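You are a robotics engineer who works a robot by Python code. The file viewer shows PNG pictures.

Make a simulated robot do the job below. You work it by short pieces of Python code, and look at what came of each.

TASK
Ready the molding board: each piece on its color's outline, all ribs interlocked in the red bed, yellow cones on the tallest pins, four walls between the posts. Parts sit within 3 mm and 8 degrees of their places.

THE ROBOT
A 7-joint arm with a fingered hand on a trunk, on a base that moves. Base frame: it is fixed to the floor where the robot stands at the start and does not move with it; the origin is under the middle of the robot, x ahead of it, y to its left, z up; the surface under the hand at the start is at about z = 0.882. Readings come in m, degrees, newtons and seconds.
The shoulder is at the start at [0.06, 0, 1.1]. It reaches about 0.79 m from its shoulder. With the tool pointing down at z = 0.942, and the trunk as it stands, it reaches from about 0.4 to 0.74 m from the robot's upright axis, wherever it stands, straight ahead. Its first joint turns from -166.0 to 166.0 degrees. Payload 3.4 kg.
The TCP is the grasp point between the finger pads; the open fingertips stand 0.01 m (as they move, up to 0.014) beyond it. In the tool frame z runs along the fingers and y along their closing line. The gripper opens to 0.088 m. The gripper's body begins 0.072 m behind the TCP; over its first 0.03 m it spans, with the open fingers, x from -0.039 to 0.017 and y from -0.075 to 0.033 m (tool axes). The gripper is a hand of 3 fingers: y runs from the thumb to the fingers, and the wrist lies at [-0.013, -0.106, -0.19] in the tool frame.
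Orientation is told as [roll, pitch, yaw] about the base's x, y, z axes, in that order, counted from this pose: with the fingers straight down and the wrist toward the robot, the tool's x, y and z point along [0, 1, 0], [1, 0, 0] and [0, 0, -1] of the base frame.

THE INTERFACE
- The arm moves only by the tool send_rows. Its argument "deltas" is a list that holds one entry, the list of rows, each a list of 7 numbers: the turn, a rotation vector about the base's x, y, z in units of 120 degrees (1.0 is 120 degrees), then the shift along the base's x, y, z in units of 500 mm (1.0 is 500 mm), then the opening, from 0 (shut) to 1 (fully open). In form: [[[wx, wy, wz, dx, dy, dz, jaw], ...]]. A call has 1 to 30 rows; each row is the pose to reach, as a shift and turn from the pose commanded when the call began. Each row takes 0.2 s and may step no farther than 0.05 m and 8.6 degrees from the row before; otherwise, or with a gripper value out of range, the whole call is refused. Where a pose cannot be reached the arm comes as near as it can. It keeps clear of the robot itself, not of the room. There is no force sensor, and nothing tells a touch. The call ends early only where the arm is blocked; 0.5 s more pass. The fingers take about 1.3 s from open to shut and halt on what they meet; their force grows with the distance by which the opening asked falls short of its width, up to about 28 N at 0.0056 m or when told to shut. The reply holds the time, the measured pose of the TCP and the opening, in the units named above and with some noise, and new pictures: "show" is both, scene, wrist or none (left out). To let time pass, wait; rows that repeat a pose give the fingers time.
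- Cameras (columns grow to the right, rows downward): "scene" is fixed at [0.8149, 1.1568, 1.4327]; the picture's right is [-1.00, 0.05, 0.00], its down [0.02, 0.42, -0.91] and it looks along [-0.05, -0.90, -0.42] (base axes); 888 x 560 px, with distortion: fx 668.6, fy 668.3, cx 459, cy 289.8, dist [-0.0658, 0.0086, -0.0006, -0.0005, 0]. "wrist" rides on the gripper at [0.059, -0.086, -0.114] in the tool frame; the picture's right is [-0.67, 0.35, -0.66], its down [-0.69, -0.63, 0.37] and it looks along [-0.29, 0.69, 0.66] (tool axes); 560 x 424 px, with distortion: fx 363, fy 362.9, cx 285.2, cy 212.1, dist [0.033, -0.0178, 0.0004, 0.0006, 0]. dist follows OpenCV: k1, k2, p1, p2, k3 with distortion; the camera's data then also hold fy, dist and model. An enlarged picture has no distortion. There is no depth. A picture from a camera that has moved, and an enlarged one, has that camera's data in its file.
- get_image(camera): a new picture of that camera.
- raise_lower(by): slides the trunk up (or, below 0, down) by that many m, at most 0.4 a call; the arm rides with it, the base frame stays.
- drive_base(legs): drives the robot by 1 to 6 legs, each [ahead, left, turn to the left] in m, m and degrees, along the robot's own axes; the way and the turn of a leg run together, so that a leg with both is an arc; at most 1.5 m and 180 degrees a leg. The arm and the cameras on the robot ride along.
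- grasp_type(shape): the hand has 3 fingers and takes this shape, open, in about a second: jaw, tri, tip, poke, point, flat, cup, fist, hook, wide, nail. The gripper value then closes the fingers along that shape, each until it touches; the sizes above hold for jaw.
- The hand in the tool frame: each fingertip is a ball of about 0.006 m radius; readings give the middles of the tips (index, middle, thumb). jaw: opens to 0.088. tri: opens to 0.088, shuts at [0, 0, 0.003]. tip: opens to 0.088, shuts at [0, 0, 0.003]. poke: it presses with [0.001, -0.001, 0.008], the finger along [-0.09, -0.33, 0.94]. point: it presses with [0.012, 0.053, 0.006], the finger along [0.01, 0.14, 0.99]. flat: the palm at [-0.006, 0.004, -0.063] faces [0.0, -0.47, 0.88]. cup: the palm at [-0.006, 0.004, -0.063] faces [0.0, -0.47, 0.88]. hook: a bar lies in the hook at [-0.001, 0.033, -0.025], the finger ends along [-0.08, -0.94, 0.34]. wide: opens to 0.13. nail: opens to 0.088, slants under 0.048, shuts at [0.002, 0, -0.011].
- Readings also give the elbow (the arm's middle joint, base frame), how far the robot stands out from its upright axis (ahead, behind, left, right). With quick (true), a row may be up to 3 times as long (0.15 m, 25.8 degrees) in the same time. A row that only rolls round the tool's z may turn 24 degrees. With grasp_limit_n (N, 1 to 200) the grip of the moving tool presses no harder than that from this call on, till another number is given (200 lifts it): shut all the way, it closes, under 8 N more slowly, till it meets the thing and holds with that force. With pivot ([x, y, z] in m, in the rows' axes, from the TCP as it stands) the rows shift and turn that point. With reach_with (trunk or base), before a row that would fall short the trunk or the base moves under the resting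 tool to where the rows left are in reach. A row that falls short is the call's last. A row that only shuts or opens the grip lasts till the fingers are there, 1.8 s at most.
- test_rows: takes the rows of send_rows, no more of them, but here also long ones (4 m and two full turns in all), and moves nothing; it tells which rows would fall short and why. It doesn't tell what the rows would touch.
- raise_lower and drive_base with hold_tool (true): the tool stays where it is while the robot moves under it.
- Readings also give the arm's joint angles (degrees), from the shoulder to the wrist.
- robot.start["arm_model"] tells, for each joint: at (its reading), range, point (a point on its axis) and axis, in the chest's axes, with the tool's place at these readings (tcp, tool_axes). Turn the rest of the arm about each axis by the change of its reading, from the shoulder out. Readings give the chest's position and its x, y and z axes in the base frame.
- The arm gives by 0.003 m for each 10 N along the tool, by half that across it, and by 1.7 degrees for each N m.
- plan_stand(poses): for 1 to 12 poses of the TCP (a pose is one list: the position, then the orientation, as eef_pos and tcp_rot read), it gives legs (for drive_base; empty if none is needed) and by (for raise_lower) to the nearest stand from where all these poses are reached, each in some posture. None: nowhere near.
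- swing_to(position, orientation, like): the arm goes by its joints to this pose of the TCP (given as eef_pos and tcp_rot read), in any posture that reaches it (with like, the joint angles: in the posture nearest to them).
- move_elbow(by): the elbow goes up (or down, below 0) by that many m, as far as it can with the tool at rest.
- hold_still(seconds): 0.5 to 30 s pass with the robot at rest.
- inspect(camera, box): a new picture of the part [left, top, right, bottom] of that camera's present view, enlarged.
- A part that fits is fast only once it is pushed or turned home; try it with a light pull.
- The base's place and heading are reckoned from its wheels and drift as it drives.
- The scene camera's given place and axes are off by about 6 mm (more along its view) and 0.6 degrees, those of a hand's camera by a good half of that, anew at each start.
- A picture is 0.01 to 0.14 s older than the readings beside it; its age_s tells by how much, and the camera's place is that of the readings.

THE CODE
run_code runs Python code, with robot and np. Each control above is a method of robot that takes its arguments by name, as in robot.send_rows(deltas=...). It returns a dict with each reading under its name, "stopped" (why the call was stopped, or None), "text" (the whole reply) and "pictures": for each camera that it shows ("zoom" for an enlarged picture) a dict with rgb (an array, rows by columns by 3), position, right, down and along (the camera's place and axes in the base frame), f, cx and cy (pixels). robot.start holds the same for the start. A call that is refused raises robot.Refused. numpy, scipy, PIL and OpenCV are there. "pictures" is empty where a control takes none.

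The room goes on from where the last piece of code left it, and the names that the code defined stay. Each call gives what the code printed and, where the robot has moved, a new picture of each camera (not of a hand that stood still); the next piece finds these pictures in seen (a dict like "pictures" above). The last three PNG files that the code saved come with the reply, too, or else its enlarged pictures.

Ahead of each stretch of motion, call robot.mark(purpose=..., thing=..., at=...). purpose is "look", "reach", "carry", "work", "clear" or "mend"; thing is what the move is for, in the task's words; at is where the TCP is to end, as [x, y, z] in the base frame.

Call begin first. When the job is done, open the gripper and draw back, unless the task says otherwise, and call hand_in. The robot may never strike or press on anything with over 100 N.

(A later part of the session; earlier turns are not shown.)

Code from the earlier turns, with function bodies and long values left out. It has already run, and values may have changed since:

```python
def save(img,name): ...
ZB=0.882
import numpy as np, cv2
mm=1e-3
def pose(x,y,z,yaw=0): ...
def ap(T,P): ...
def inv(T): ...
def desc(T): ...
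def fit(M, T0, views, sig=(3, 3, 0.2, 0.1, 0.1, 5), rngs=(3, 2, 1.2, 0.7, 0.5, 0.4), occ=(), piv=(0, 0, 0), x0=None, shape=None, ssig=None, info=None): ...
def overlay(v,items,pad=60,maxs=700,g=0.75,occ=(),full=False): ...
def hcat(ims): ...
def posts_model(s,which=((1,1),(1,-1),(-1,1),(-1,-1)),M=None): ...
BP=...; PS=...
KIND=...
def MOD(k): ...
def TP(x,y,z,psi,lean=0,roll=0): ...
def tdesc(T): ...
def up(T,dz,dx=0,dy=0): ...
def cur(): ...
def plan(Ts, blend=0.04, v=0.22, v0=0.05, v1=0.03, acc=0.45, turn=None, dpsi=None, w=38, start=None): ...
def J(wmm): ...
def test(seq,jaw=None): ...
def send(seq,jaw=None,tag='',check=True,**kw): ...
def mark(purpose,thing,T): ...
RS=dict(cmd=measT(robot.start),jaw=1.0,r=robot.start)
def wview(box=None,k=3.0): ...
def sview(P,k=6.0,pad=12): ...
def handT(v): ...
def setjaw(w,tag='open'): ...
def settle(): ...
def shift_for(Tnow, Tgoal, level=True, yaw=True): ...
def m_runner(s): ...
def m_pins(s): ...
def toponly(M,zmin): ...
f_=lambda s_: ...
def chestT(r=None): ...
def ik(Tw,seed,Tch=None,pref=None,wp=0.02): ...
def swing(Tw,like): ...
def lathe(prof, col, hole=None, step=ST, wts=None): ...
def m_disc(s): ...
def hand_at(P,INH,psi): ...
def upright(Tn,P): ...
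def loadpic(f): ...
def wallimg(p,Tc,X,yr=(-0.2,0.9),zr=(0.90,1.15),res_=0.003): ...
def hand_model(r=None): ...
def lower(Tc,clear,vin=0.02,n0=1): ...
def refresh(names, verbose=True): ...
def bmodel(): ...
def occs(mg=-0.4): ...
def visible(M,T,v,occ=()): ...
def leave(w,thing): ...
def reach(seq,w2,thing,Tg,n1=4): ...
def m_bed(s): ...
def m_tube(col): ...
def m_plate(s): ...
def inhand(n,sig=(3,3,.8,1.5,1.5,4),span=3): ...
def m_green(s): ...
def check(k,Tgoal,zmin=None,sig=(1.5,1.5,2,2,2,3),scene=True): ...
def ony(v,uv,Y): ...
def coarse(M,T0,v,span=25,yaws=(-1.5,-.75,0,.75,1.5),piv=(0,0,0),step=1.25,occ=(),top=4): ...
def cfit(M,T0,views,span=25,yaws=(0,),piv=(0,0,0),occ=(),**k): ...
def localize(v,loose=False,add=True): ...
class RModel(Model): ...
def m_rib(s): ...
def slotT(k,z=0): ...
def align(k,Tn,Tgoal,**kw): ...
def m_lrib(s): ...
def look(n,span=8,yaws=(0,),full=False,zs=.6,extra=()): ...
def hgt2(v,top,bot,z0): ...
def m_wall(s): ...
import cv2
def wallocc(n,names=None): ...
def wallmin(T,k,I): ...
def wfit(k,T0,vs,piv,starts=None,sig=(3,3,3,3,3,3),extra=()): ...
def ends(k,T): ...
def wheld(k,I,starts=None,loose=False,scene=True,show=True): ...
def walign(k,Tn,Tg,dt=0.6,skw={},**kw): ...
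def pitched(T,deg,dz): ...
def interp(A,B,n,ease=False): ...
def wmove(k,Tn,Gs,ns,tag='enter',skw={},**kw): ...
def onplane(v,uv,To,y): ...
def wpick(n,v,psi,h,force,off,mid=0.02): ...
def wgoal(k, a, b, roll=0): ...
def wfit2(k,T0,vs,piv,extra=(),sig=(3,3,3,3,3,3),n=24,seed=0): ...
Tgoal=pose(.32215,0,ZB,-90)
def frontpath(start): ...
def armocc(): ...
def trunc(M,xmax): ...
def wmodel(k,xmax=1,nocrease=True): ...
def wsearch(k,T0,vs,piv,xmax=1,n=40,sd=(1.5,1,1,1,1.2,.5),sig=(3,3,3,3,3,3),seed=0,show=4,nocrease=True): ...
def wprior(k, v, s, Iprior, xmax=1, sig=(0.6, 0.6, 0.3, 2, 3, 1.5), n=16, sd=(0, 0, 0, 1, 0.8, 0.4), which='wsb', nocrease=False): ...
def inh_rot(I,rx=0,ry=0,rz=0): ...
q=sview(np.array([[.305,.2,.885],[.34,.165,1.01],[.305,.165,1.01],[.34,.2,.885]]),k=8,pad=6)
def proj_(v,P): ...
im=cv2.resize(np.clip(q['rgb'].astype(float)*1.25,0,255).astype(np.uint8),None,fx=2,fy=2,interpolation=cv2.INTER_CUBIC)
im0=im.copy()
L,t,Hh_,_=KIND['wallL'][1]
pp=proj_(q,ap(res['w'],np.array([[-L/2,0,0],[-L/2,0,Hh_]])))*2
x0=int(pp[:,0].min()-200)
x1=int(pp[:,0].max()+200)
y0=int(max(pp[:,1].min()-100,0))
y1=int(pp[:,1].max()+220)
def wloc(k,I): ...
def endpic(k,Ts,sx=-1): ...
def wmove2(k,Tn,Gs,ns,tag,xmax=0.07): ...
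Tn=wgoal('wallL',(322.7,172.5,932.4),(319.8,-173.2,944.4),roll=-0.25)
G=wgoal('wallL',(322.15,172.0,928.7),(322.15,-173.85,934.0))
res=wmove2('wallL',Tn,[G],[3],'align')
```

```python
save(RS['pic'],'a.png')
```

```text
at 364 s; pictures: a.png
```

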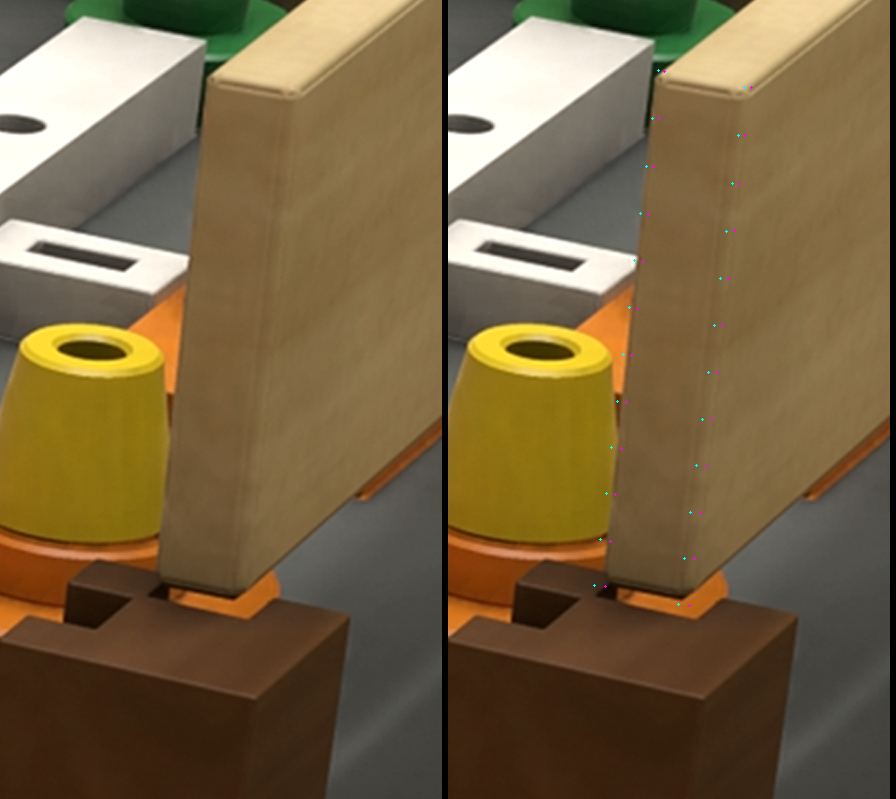

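```python
Tn=res['w']
G1=wgoal('wallL',(322.1,172.3,927.3),(322.2,-173.55,933.0)); G2=wgoal('wallL',(322.1,172.3,922.5),(322.2,-173.55,928.8))
res=wmove2('wallL',Tn,[G1,G2],[1,2],'enter'); save(RS['pic'],'a.png')
```

```text
enter t=365.3 (322.7, 1.5, 987.2) roll 0.90 lean 0.39 psi 0.09 w=7.1 err [ 1.4 -1.  -0.5] [-0.1  0.4 -0.2] q [33, 34, -56, 103, 71, 73, -115] 
tips [[5.3, 9.2, 3.6], [-9.8, 10.0, 2.5], [0.9, -9.0, 1.9]]
board fix [-1.06 -0.89  1.4 ] [ 0.1  -0.2  -0.06] [(946, 786, 0.2)] sd [0.24 0.62 0.3  0.12 0.08 0.15]
w (321.9, 0.7, 925.5) mm tilt 0.19 0.19 yaw -90.00 [(244, 233, 0.03)] [0.24 0.6  0.27 0.27 0.15 0.18] [[321.94, 173.63, 926.07], [321.94, -172.27, 924.91]] | (-0.6, 0.4, 62.1) mm tilt 179.67 0.82 yaw -179.78
s (322.4, 0.5, 925.6) mm tilt 0.10 0.10 yaw -90.13 [(415, 337, 0.22)] [0.25 0.59 0.27 0.14 0.11 0.12] [[322.76, 173.5, 925.88], [321.98, -172.4, 925.3]] | (-0.7, 0.8, 62.0) mm tilt 179.59 0.92 yaw -179.65
at 365 s; pictures: scene, wrist, a.png
```

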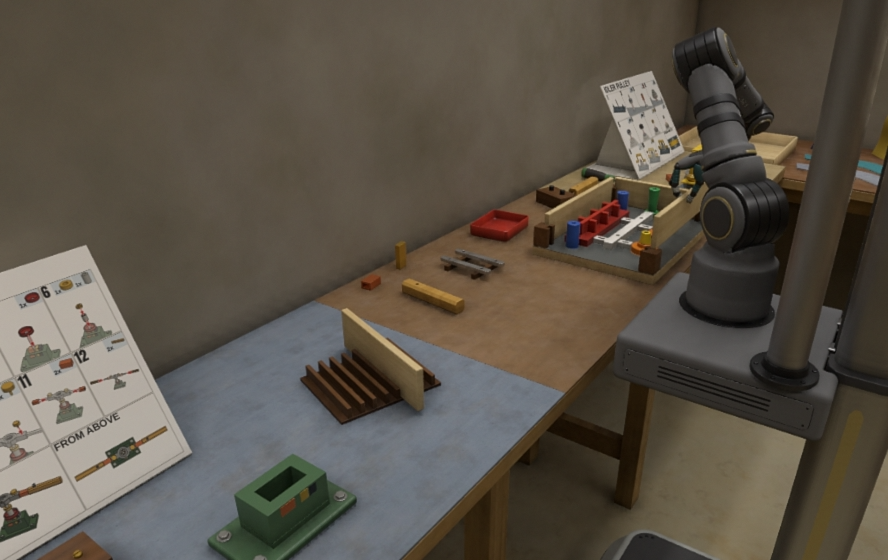

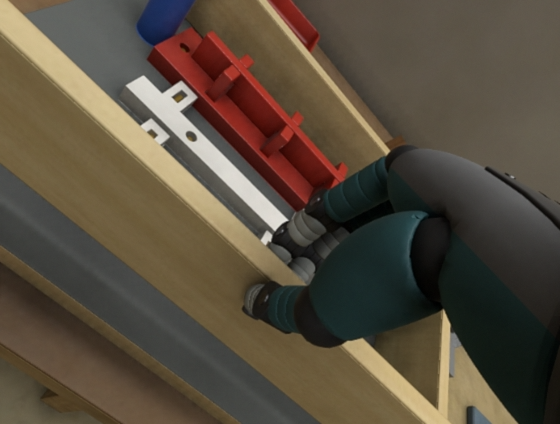

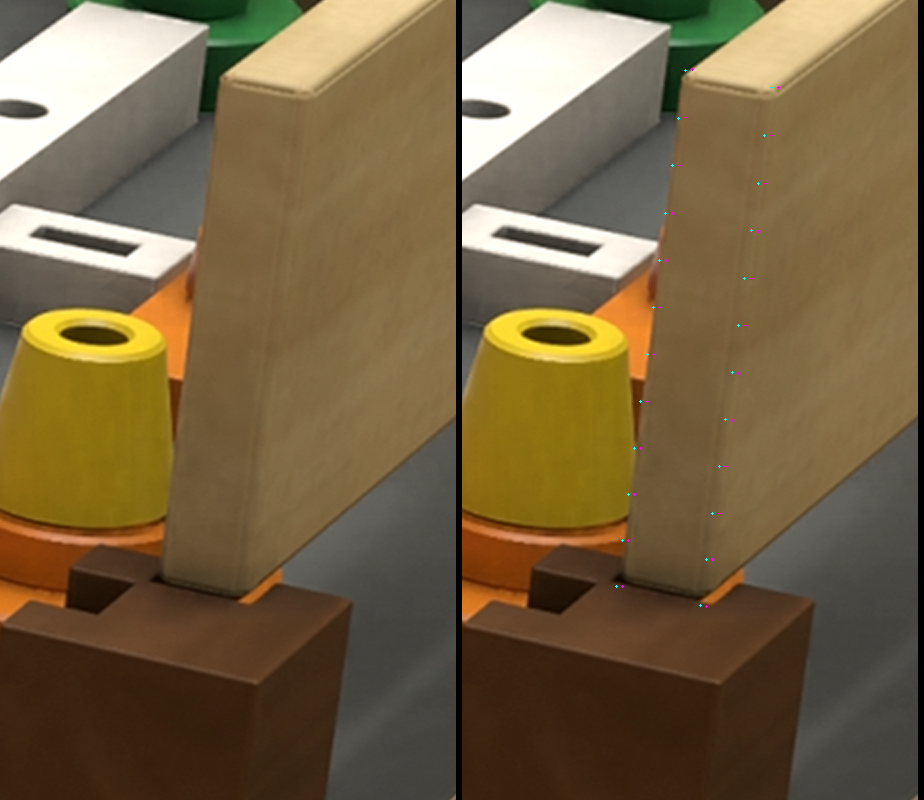

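```python
Tn=res['w']
G1=wgoal('wallL',(322.1,172.6,925.6),(322.1,-173.3,923.5),roll=0.1); G2=wgoal('wallL',(322.1,172.5,923.5),(322.1,-173.4,920.0),roll=0.1); G3=wgoal('wallL',(322.1,172.6,920.0),(322.1,-173.3,916.5),roll=0.1)
res=wmove2('wallL',Tn,[G1,G2,G3],[1,2,1],'enter'); save(RS['pic'],'a.png')
```

```text
enter t=366.4 (322.1, 0.5, 982.3) roll 1.30 lean 0.19 psi 0.29 w=7.1 err [ 0.5 -0.5  1.9] [-0.1  0.5  0. ] q [33, 35, -55, 102, 71, 73, -115] 
tips [[4.7, 9.5, 4.2], [-9.8, 10.0, 2.5], [0.9, -9.0, 1.9]]
board fix [-0.31 -1.6   0.15] [ 0.04 -0.13 -0.08] [(1535, 1170, 0.2)] sd [0.22 0.42 0.25 0.09 0.07 0.11]
w (322.2, -1.9, 919.8) mm tilt -0.15 -1.31 yaw -90.10 [(247, 238, 0.03)] [0.23 0.6  0.28 0.26 0.14 0.17] [[322.48, 170.98, 915.88], [321.89, -174.83, 923.8]] | (-2.5, 0.2, 62.0) mm tilt 179.57 2.64 yaw -179.63
s (323.1, -1.9, 919.9) mm tilt 0.35 -1.37 yaw -90.17 [(389, 352, 0.14)] [0.24 0.59 0.27 0.16 0.09 0.12] [[323.63, 170.96, 915.76], [322.61, -174.84, 924.02]] | (-2.5, 1.2, 62.0) mm tilt -179.93 2.70 yaw -179.56
at 366 s; pictures: scene, wrist, a.png
```

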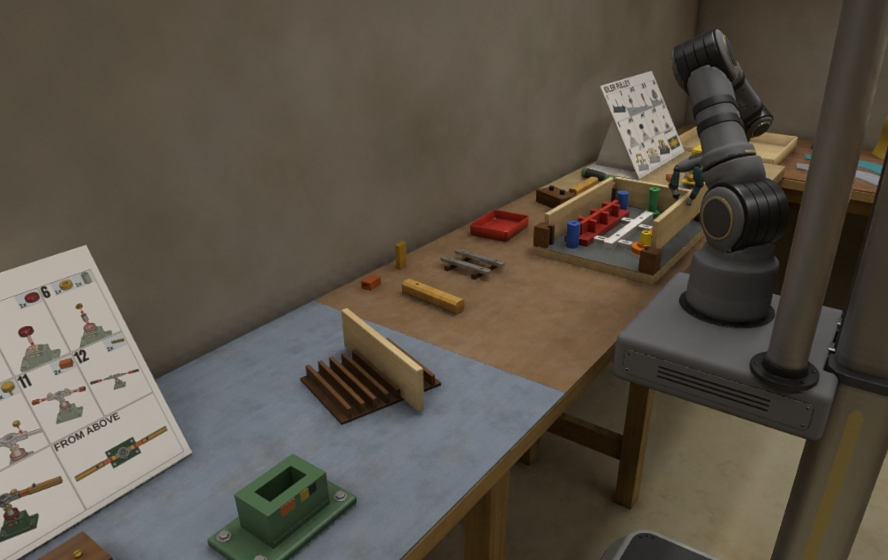

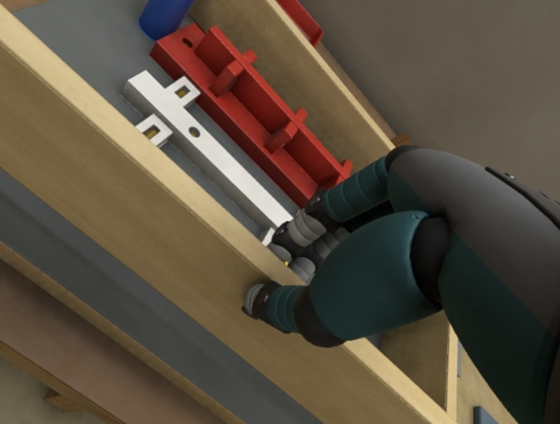

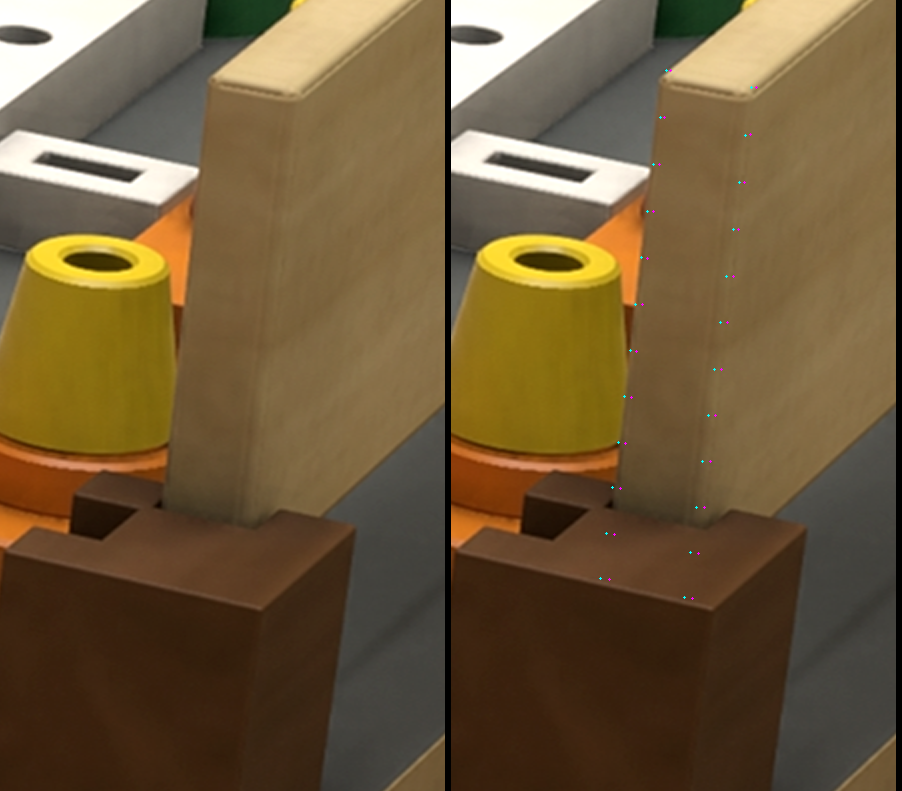

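```python
Tn=up(res['w'],0,0,0.0009)
G1=wgoal('wallL',(322.2,172.85,915.5),(322.1,-173.05,921.0),roll=0); G2=wgoal('wallL',(322.15,172.9,908.0),(322.15,-173.0,911.0),roll=0)
res=wmove2('wallL',Tn,[G1,G2],[1,2],'lower'); save(RS['pic'],'a.png')
```

```text
lower t=367.4 (321.7, 1.4, 971.4) roll 2.10 lean 0.49 psi 0.39 w=7.4 err [0.3 0.2 1.3] [-0.1  0.3  0.1] q [34, 37, -55, 102, 73, 74, -117] 
tips [[4.3, 8.6, 4.1], [-8.7, 9.8, 0.5], [1.6, -9.6, 2.3]]
board fix [-0.12 -1.14  0.39] [-0.02 -0.08 -0.  ] [(1534, 1196, 0.21)] sd [0.21 0.31 0.24 0.08 0.06 0.08]
w (322.3, -2.0, 909.1) mm tilt -0.01 -4.45 yaw -90.02 [(244, 238, 0.05)] [0.23 0.6  0.28 0.29 0.14 0.19] [[322.33, 170.39, 895.68], [322.24, -174.46, 922.49]] | (-5.6, 0.3, 61.7) mm tilt 179.59 6.52 yaw -179.72
s (323.0, -2.2, 909.1) mm tilt 0.35 -4.65 yaw -90.15 [(365, 359, 0.08)] [0.21 0.59 0.28 0.16 0.08 0.11] [[323.46, 170.22, 895.09], [322.53, -174.55, 923.11]] | (-5.7, 1.0, 61.7) mm tilt 179.95 6.72 yaw -179.58
at 367 s; pictures: scene, wrist, a.png
```

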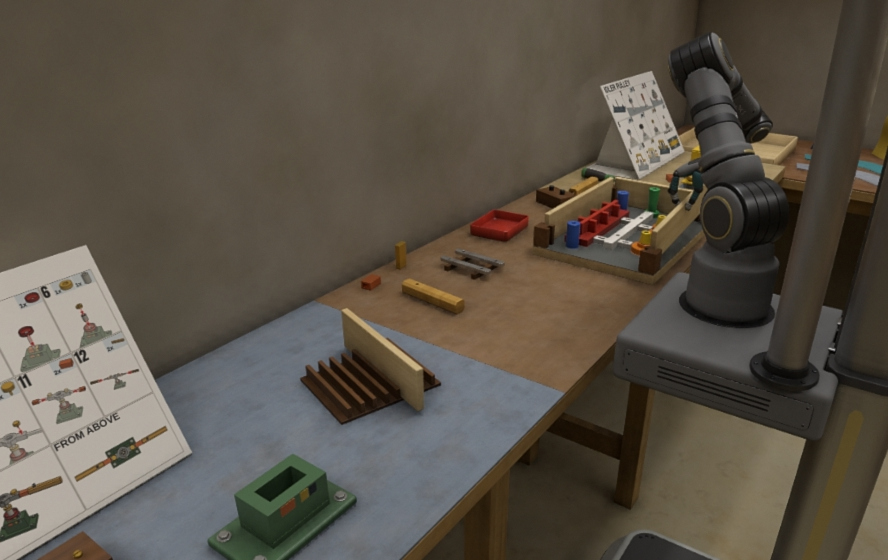

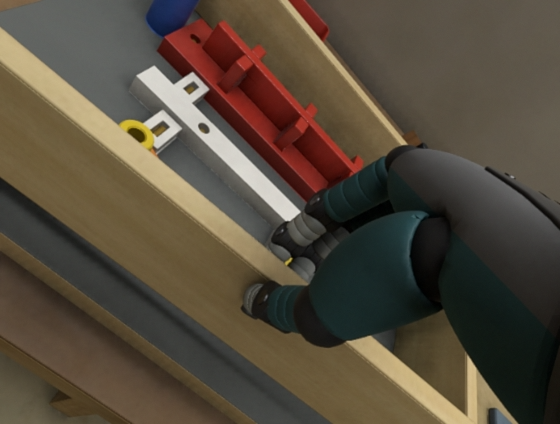

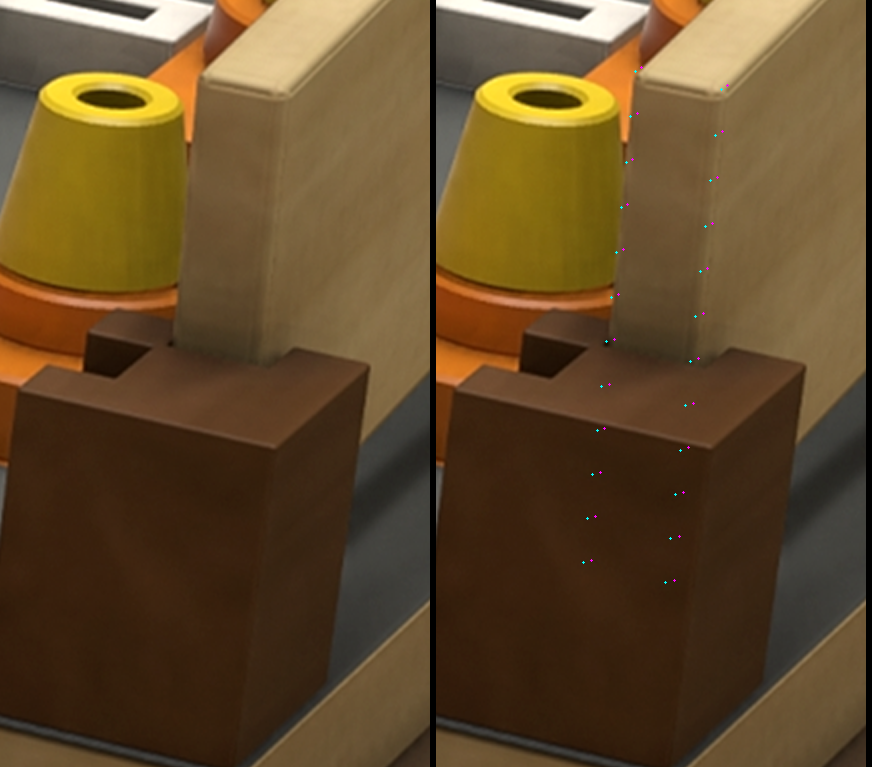

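```python
I=inv(handT(RS['v']))@res['w']; C=cur()
mark('mend','long wall',up(C,-0.027,0,-0.003))
send([up(C,0.0005,0,0.0010),up(C,-0.002,0,0.0007),up(C,-0.0045,0,0.0),up(C,-0.007,0,-0.0007)],tag='level'); print('tips',np.round(np.array(RS['r']['fingertips'])*1000,1).tolist())
v,s=wloc('wallL',I); res=wprior('wallL',v,s,inh_rot(I,0,2,0),xmax=0.07,which='ws',n=24,sd=(0,0,0,.7,2,.3),sig=(.6,.6,.3,2,5,1.5)); save(endpic('wallL',[res['w'],res['s']]),'a.png')
```

```text
level t=368.7 (321.7, 0.2, 967.6) roll 2.10 lean 0.59 psi 0.39 w=7.5 err [ 0.3 -0.3  4.5] [-0.1  0.2  0.1] q [34, 38, -54, 102, 74, 74, -117] 
tips [[4.9, 9.4, 3.3], [-8.7, 9.8, 0.5], [1.7, -10.2, 2.4]]
board fix [-0.78 -0.28  1.05] [-0.18 -0.13 -0.13] [(1394, 1184, 0.2)] sd [0.24 0.22 0.26 0.07 0.06 0.06]
w (322.8, -3.2, 905.2) mm tilt -0.23 -5.14 yaw -89.90 [(247, 230, 0.06)] [0.24 0.6  0.28 0.31 0.16 0.19] [[322.51, 169.05, 889.67], [323.13, -175.46, 920.65]] | (-6.1, 0.7, 61.5) mm tilt 179.27 7.15 yaw -179.82
s (323.6, -3.3, 905.1) mm tilt 0.34 -5.28 yaw -90.01 [(360, 356, 0.07)] [0.2  0.59 0.28 0.16 0.08 0.1 ] [[323.67, 168.91, 889.22], [323.6, -175.52, 921.08]] | (-6.3, 1.5, 61.5) mm tilt 179.83 7.29 yaw -179.71
at 369 s; pictures: scene, wrist, a.png
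```

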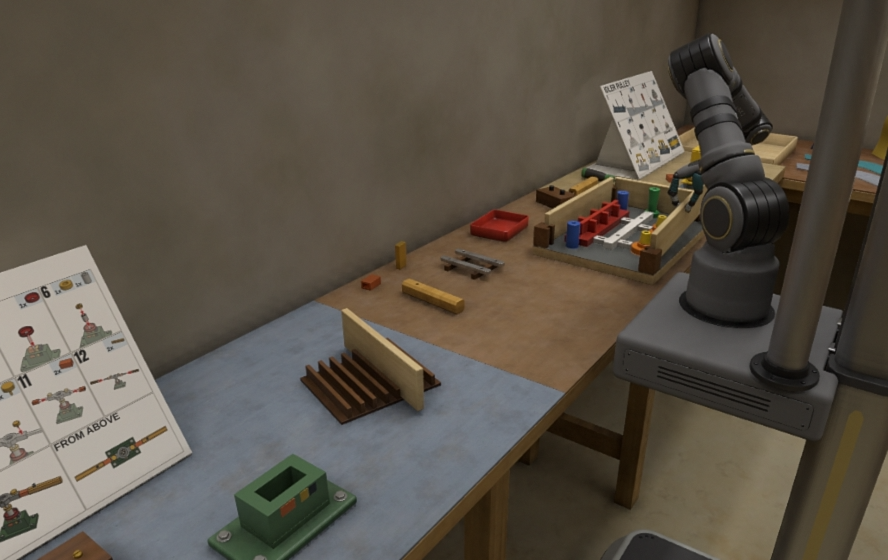

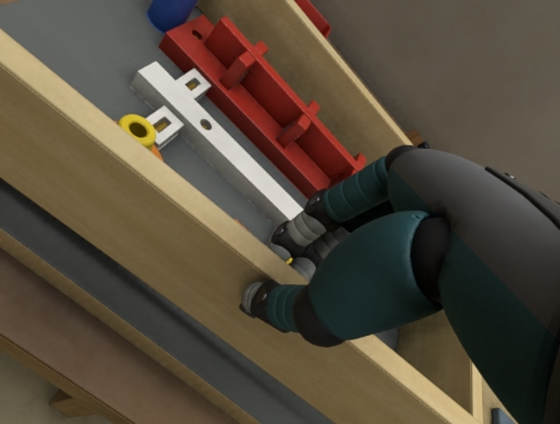

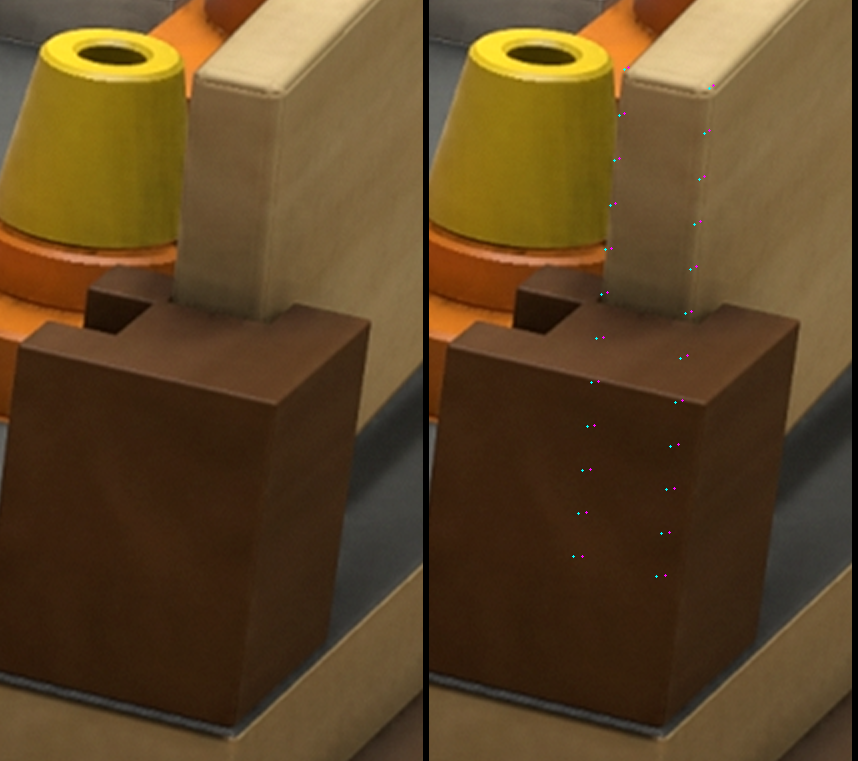

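```python
I=inv(handT(RS['v']))@res['w']; C=cur()
send([up(C,0.004,0,0),up(C,0.0072,0,0.0),up(C,0.0072,0,0.0022)],tag='free'); print('tips',np.round(np.array(RS['r']['fingertips'])*1000,1).tolist())
v,s=wloc('wallL',I); res=wprior('wallL',v,s,inh_rot(I,0,1,0),xmax=0.07,which='ws',n=24,sd=(0,0,0,.7,1.5,.3),sig=(.6,.6,.3,2,5,1.5)); save(endpic('wallL',[res['w'],res['s']]),'a.png')
print('grip Y',np.round(ap(res['w'],np.array([0,0,.0595]))*1000,2))
```

```text
free t=369.9 (322.4, 0.8, 968.8) roll 2.10 lean 0.29 psi 0.29 w=8.2 err [ 1.  -1.9 -1.5] [-0.1  0.5 -0. ] q [34, 38, -55, 103, 73, 74, -117] 
tips [[4.9, 8.9, 3.9], [-9.4, 9.9, 3.6], [1.5, -10.1, 1.8]]
board fix [-0.16 -0.57  0.6 ] [-0.14 -0.14 -0.13] [(1535, 1223, 0.2)] sd [0.22 0.22 0.24 0.07 0.06 0.06]
w (322.2, -3.2, 906.4) mm tilt -0.13 -5.37 yaw -90.01 [(245, 243, 0.05)] [0.23 0.6  0.28 0.28 0.14 0.18] [[322.24, 168.97, 890.17], [322.21, -175.41, 922.57]] | (-6.5, 0.1, 61.6) mm tilt 179.54 7.43 yaw -179.86
s (322.8, -3.4, 906.4) mm tilt 0.15 -5.64 yaw -90.23 [(362, 356, 0.08)] [0.2  0.59 0.28 0.16 0.08 0.1 ] [[323.51, 168.67, 889.42], [322.15, -175.55, 923.43]] | (-6.7, 0.7, 61.6) mm tilt 179.83 7.70 yaw -179.64
grip Y [322.36   2.35 965.61]
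at 370 s; pictures: scene, wrist, a.png
```

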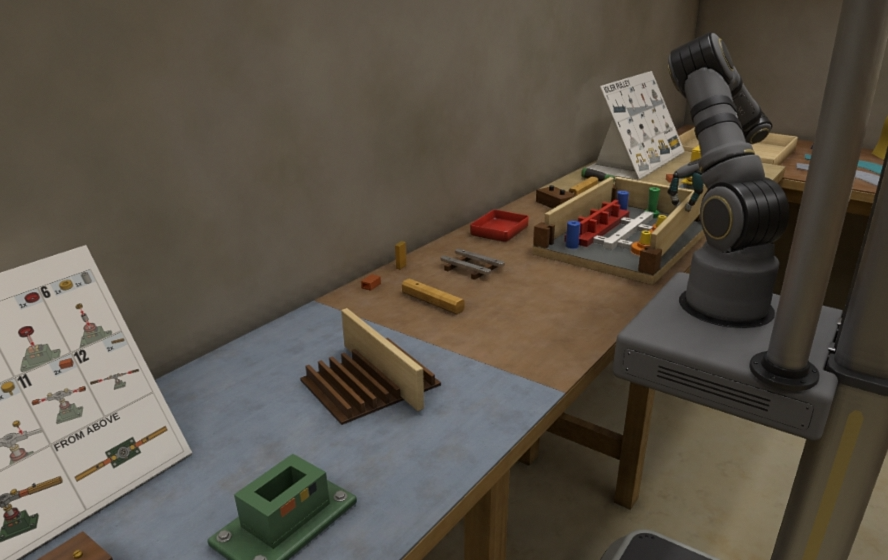

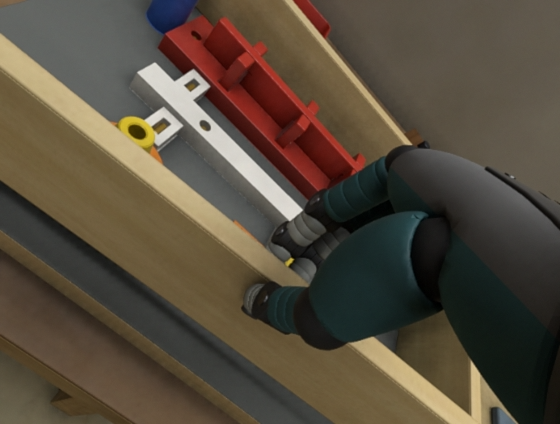

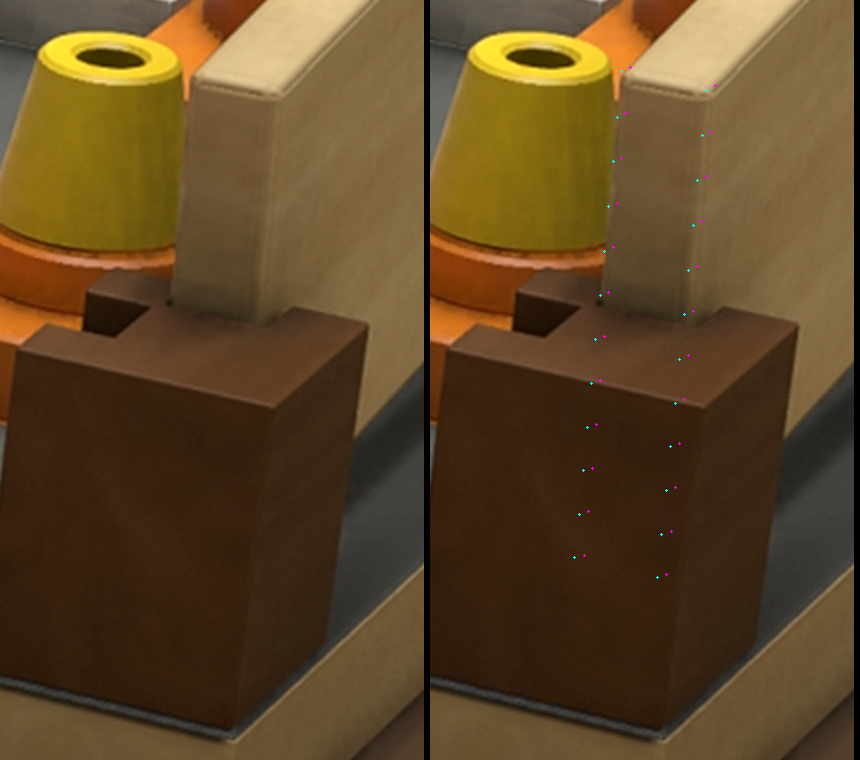

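```python
I=inv(handT(RS['v']))@res['w']; C=cur()
send([up(C,-0.004,0,0.0002),up(C,-0.007,0,0.0),up(C,-0.009,0,-0.0004),up(C,-0.011,0,-0.0010)],tag='level'); print('tips',np.round(np.array(RS['r']['fingertips'])*1000,1).tolist())
v,s=wloc('wallL',I); res=wprior('wallL',v,s,inh_rot(I,0,1.5,0),xmax=0.07,which='ws',n=24,sd=(0,0,0,.7,1.5,.3),sig=(.6,.6,.3,2,5,1.5)); save(endpic('wallL',[res['w'],res['s']]),'a.png')
print('grip Y',np.round(ap(res['w'],np.array([0,0,.0595]))*1000,2))
```

```text
level t=371.1 (322.3, -0.3, 965.3) roll 1.90 lean 0.39 psi 0.29 w=8.1 err [ 0.9 -2.   6. ] [-0.3  0.4 -0. ] q [35, 38, -54, 103, 74, 73, -118] 
tips [[5.3, 9.4, 3.0], [-9.6, 10.0, 2.5], [0.2, -9.6, 1.2]]
board fix [-1.27 -0.08  1.24] [ 0.02 -0.24 -0.1 ] [(1208, 972, 0.2)] sd [0.22 0.22 0.26 0.07 0.06 0.07]
w (323.2, -2.2, 903.4) mm tilt -0.24 -4.03 yaw -89.46 [(248, 175, 0.22)] [0.3  0.6  0.29 0.47 0.25 0.26] [[321.62, 170.27, 891.27], [324.86, -174.76, 915.58]] | (-4.9, 1.4, 61.5) mm tilt 179.13 6.01 yaw 179.60
s (324.5, -3.0, 903.6) mm tilt 0.16 -4.82 yaw -89.71 [(361, 357, 0.07)] [0.2  0.59 0.28 0.16 0.08 0.1 ] [[323.6, 169.34, 889.05], [325.36, -175.33, 918.13]] | (-5.7, 2.6, 61.3) mm tilt 179.54 6.81 yaw 179.84
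grip Y [323.45   1.94 962.78]
at 371 s; pictures: scene, wrist, a.png
```

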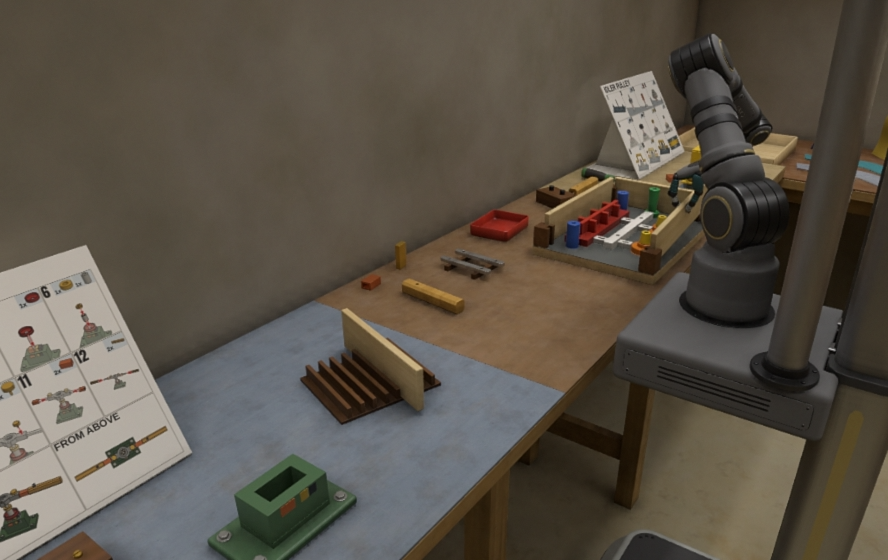

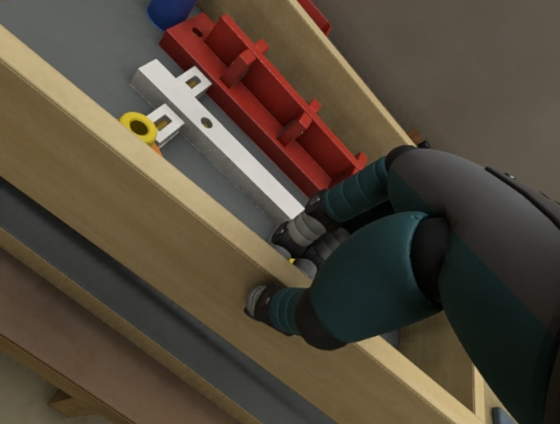

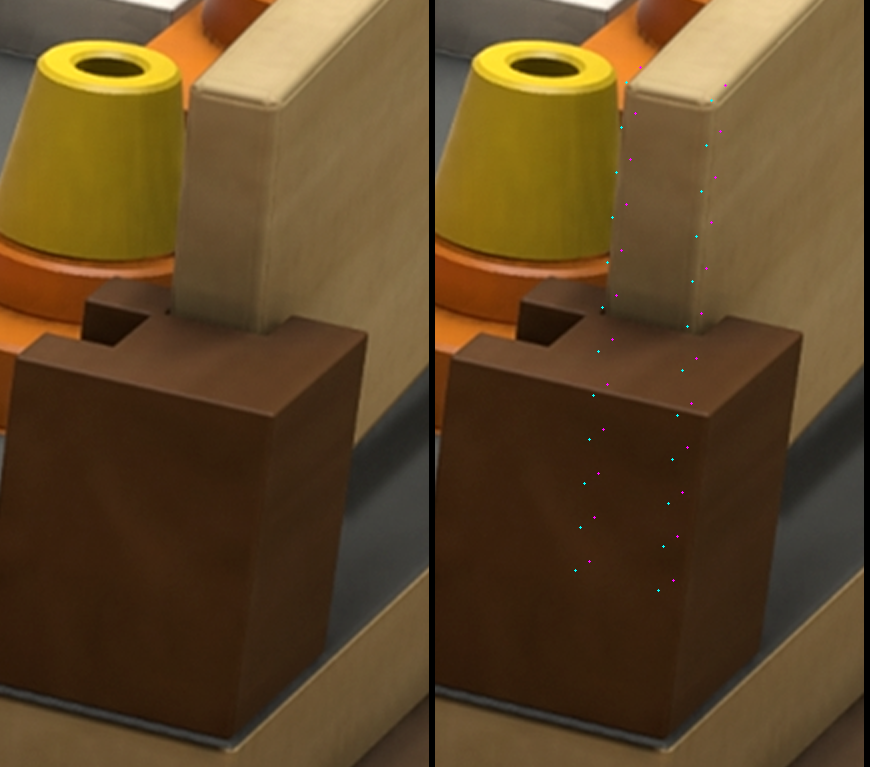

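```python
def slotfit(k,v,s,Tg,z0,p0,xmax=.07,which='wsb',n=20):
    M=wmodel(k,xmax,False); oc=occs()+[(BP,np.eye(4),0)]; res={}
    for key,vs in (('w',[v]),('s',[s]),('b',[v,s])):
        if key not in which: continue
        rg=np.random.default_rng(1); outs=[]
        for i in range(n):
            p=p0+rg.normal()*.8*(i>0); T0=pitched(Tg,p,z0+rg.normal()*1.5*mm*(i>0)-ZB)@pose(-0.0005*p,0,0,0)
            outs.append(fit(M,T0,vs,sig=(.3,.3,4,.4,3,.08),piv=(0,0,0),rngs=(3,2,1.5,1,.7,.5,.4),occ=oc))
        o=max(outs,key=lambda o:o['score']); res[key]=o['T']; print(key,desc(o['T']),o['stats'],ends(k,o['T']),'|',desc(inv(handT(v))@o['T']))
    return res
res=slotfit('wallL',v,s,Tgoal,0.905,-5)
save(hcat([overlay(v,[(MOD('wallL'),res['w'],(0,255,255))],pad=70,maxs=900),overlay(s,[(MOD('wallL'),res['s'],(0,255,255))],pad=70,maxs=900)]),'a.png')
```

```text
w (322.1, -2.6, 906.1) mm tilt -0.02 -5.22 yaw -90.00 [(247, 240, 0.05)] [[322.08, 169.59, 890.33], [322.07, -174.87, 921.79]] | (-5.2, 0.3, 58.8) mm tilt 179.36 7.21 yaw -179.87
s (322.2, -2.4, 907.3) mm tilt 0.45 -5.27 yaw -90.01 [(367, 329, 0.08)] [[322.23, 169.86, 891.39], [322.19, -174.57, 923.18]] | (-4.9, 0.4, 57.6) mm tilt 179.83 7.26 yaw -179.86
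b (322.2, -2.0, 907.3) mm tilt 0.46 -5.19 yaw -89.96 [(246, 9, 0.17), (368, 328, 0.08)] [[322.08, 170.27, 891.64], [322.3, -174.22, 922.92]] | (-4.5, 0.4, 57.7) mm tilt 179.84 7.18 yaw -179.91
at 371 s; pictures: a.png
```

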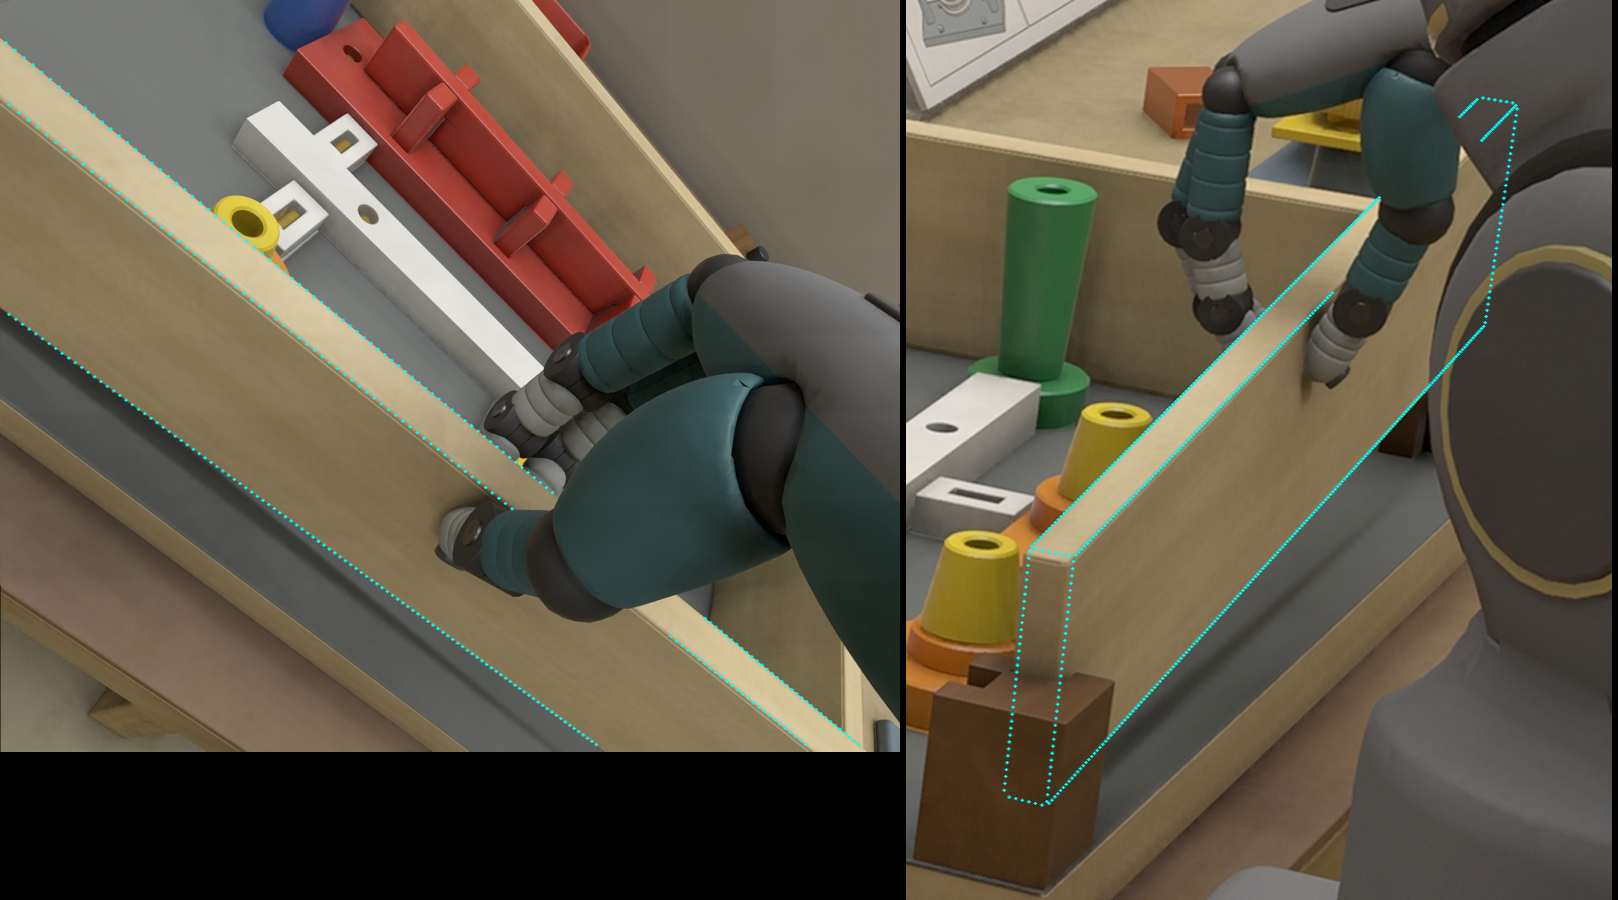

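```python
Tw=res['w']; Hn=handT(v); C=cur(); print(tdesc(Hn),tdesc(C))
# commanded minus true offset when unloaded (from the earlier hover): x +0.4, y +3.0, z -0.7
gp=ap(Tw,np.array([0.136,0,0.0585])); print('grip point',np.round(gp*1000,1))
Tgr=TP(C[0,3],gp[1]+0.0025+0.0012,gp[2]+0.003-0.0007,0.2)
seq=plan([Tgr],v=0.12,v0=0.04,v1=0.03,start=up(C,0.005)); print(len(seq),test([up(C,0.005)]+seq+[up(Tgr,-0.037,0,-0.004)]))
mark('mend','long wall',Tgr)
send([up(C,0.005)],tag='ease'); setjaw(24); send(seq,J(24),tag='along')
v=wview(); localize(v); s=sview(ap(Tw,MOD('wallL').all(np.array([0,0,1.]))[:,:3]),pad=14); s['occ']=[(hand_model(),handT(v),2*mm)]
res=slotfit('wallL',v,s,Tgoal,0.906,-5.2,xmax=1,which='w'); print(tdesc(handT(v)))
save(overlay(v,[(MOD('wallL'),res['w'],(0,255,255))],pad=70,maxs=1000,full=True),'a.png')
```

```text
(321.2, 0.6, 965.0) roll 1.99 lean 0.62 psi 0.19 (321.4, 1.6, 959.3) roll 2.20 lean 0.83 psi 0.33
grip point [ 322.1 -132.8  976.7]
7 True
ease t=371.6 (322.1, 1.2, 966.5) roll 2.00 lean 0.29 psi 0.29 w=8.0 err [ 0.6 -0.5  2.2] [-0.2  0.5 -0. ] q [34, 38, -54, 103, 74, 73, -117] 
open t=372.8 (322.8, -0.7, 964.7) roll 2.00 lean 0.29 psi 0.29 w=21.4 err [ 1.4 -2.4  0.4] [-0.2  0.5 -0. ] q [35, 38, -54, 102, 74, 73, -117] 
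along t=374.8 (320.9, -130.9, 980.2) roll 0.20 lean -0.31 psi -0.21 w=22.9 err [-0.5 -1.8  1.2] [ 0.2  0.3 -0.4] q [58, 60, -48, 57, 78, 84, -102] 
board fix [ 0.46 -0.22  0.29] [-0.1  -0.08 -0.01] [(2228, 1404, 0.22)] sd [0.11 0.14 0.14 0.06 0.05 0.04]
w (322.2, -2.6, 907.1) mm tilt 0.51 -5.28 yaw -90.05 [(227, 221, 0.07)] [[322.37, 169.62, 891.19], [322.06, -174.81, 923.04]] | (128.1, 0.6, 72.5) mm tilt -179.21 5.50 yaw 179.92
(321.6, -131.0, 979.1) roll 0.22 lean -0.27 psi -0.16
at 375 s; pictures: scene, wrist, a.png
```

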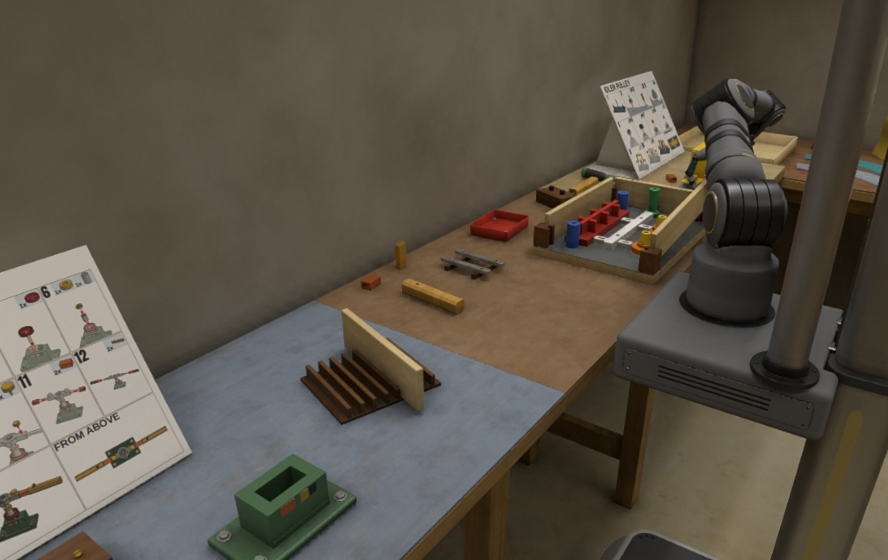

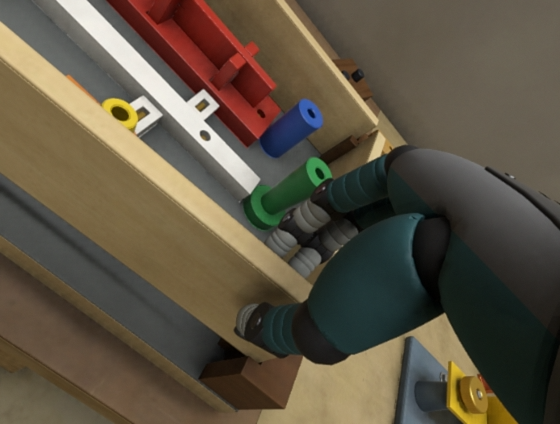

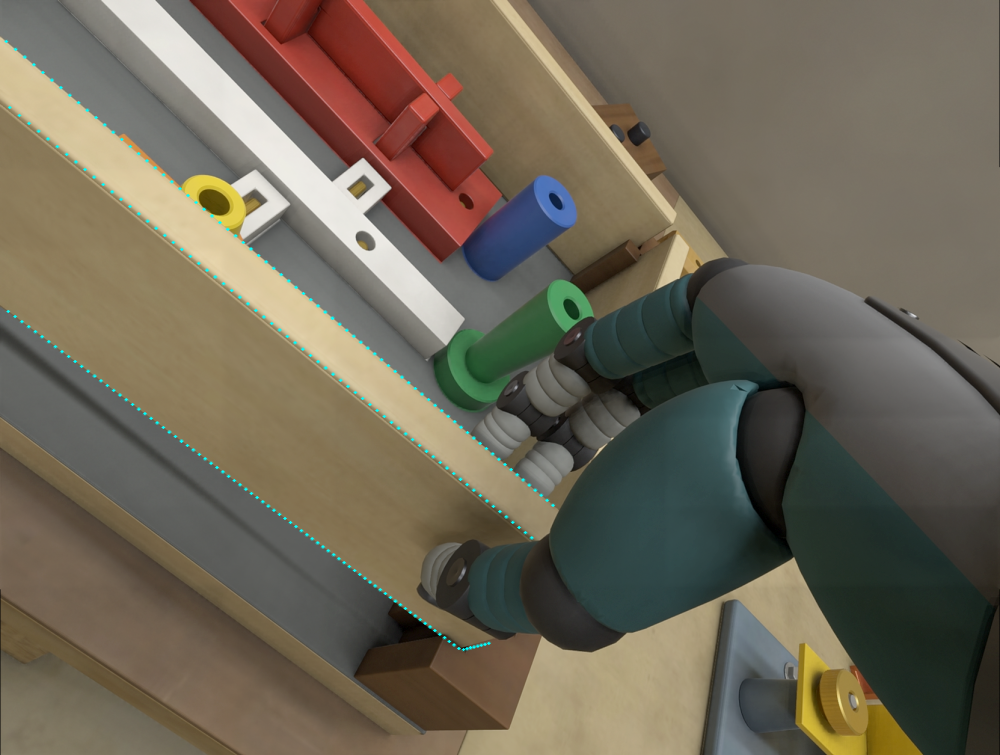

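```python
q=wview([190,310,310,415],k=6.0); q['T']=v['T']
im=np.clip(q['rgb'].astype(float)*1.5,0,255).astype(np.uint8); print(im.shape); im0=im.copy()
PM=posts_model(PS); A=np.vstack(PM.E); A=A[(A[:,0]<.4)&(A[:,1]<0)&(A[:,2]>.926)]
for p in proj_(q,A[:,:3]): cv2.circle(im,tuple(int(round(a)) for a in p),1,(0,255,0),-1)
A=np.vstack(MOD('wallL').E); A=A[(A[:,0]>.12)&(A[:,1]<0)]
for p in proj_(q,ap(res['w'],A[:,:3])): cv2.circle(im,tuple(int(round(a)) for a in p),1,(0,255,255),-1)
save(hcat([im0,im]),'a.png')
```

```text
(624, 721, 3)
at 375 s; pictures: a.png
```

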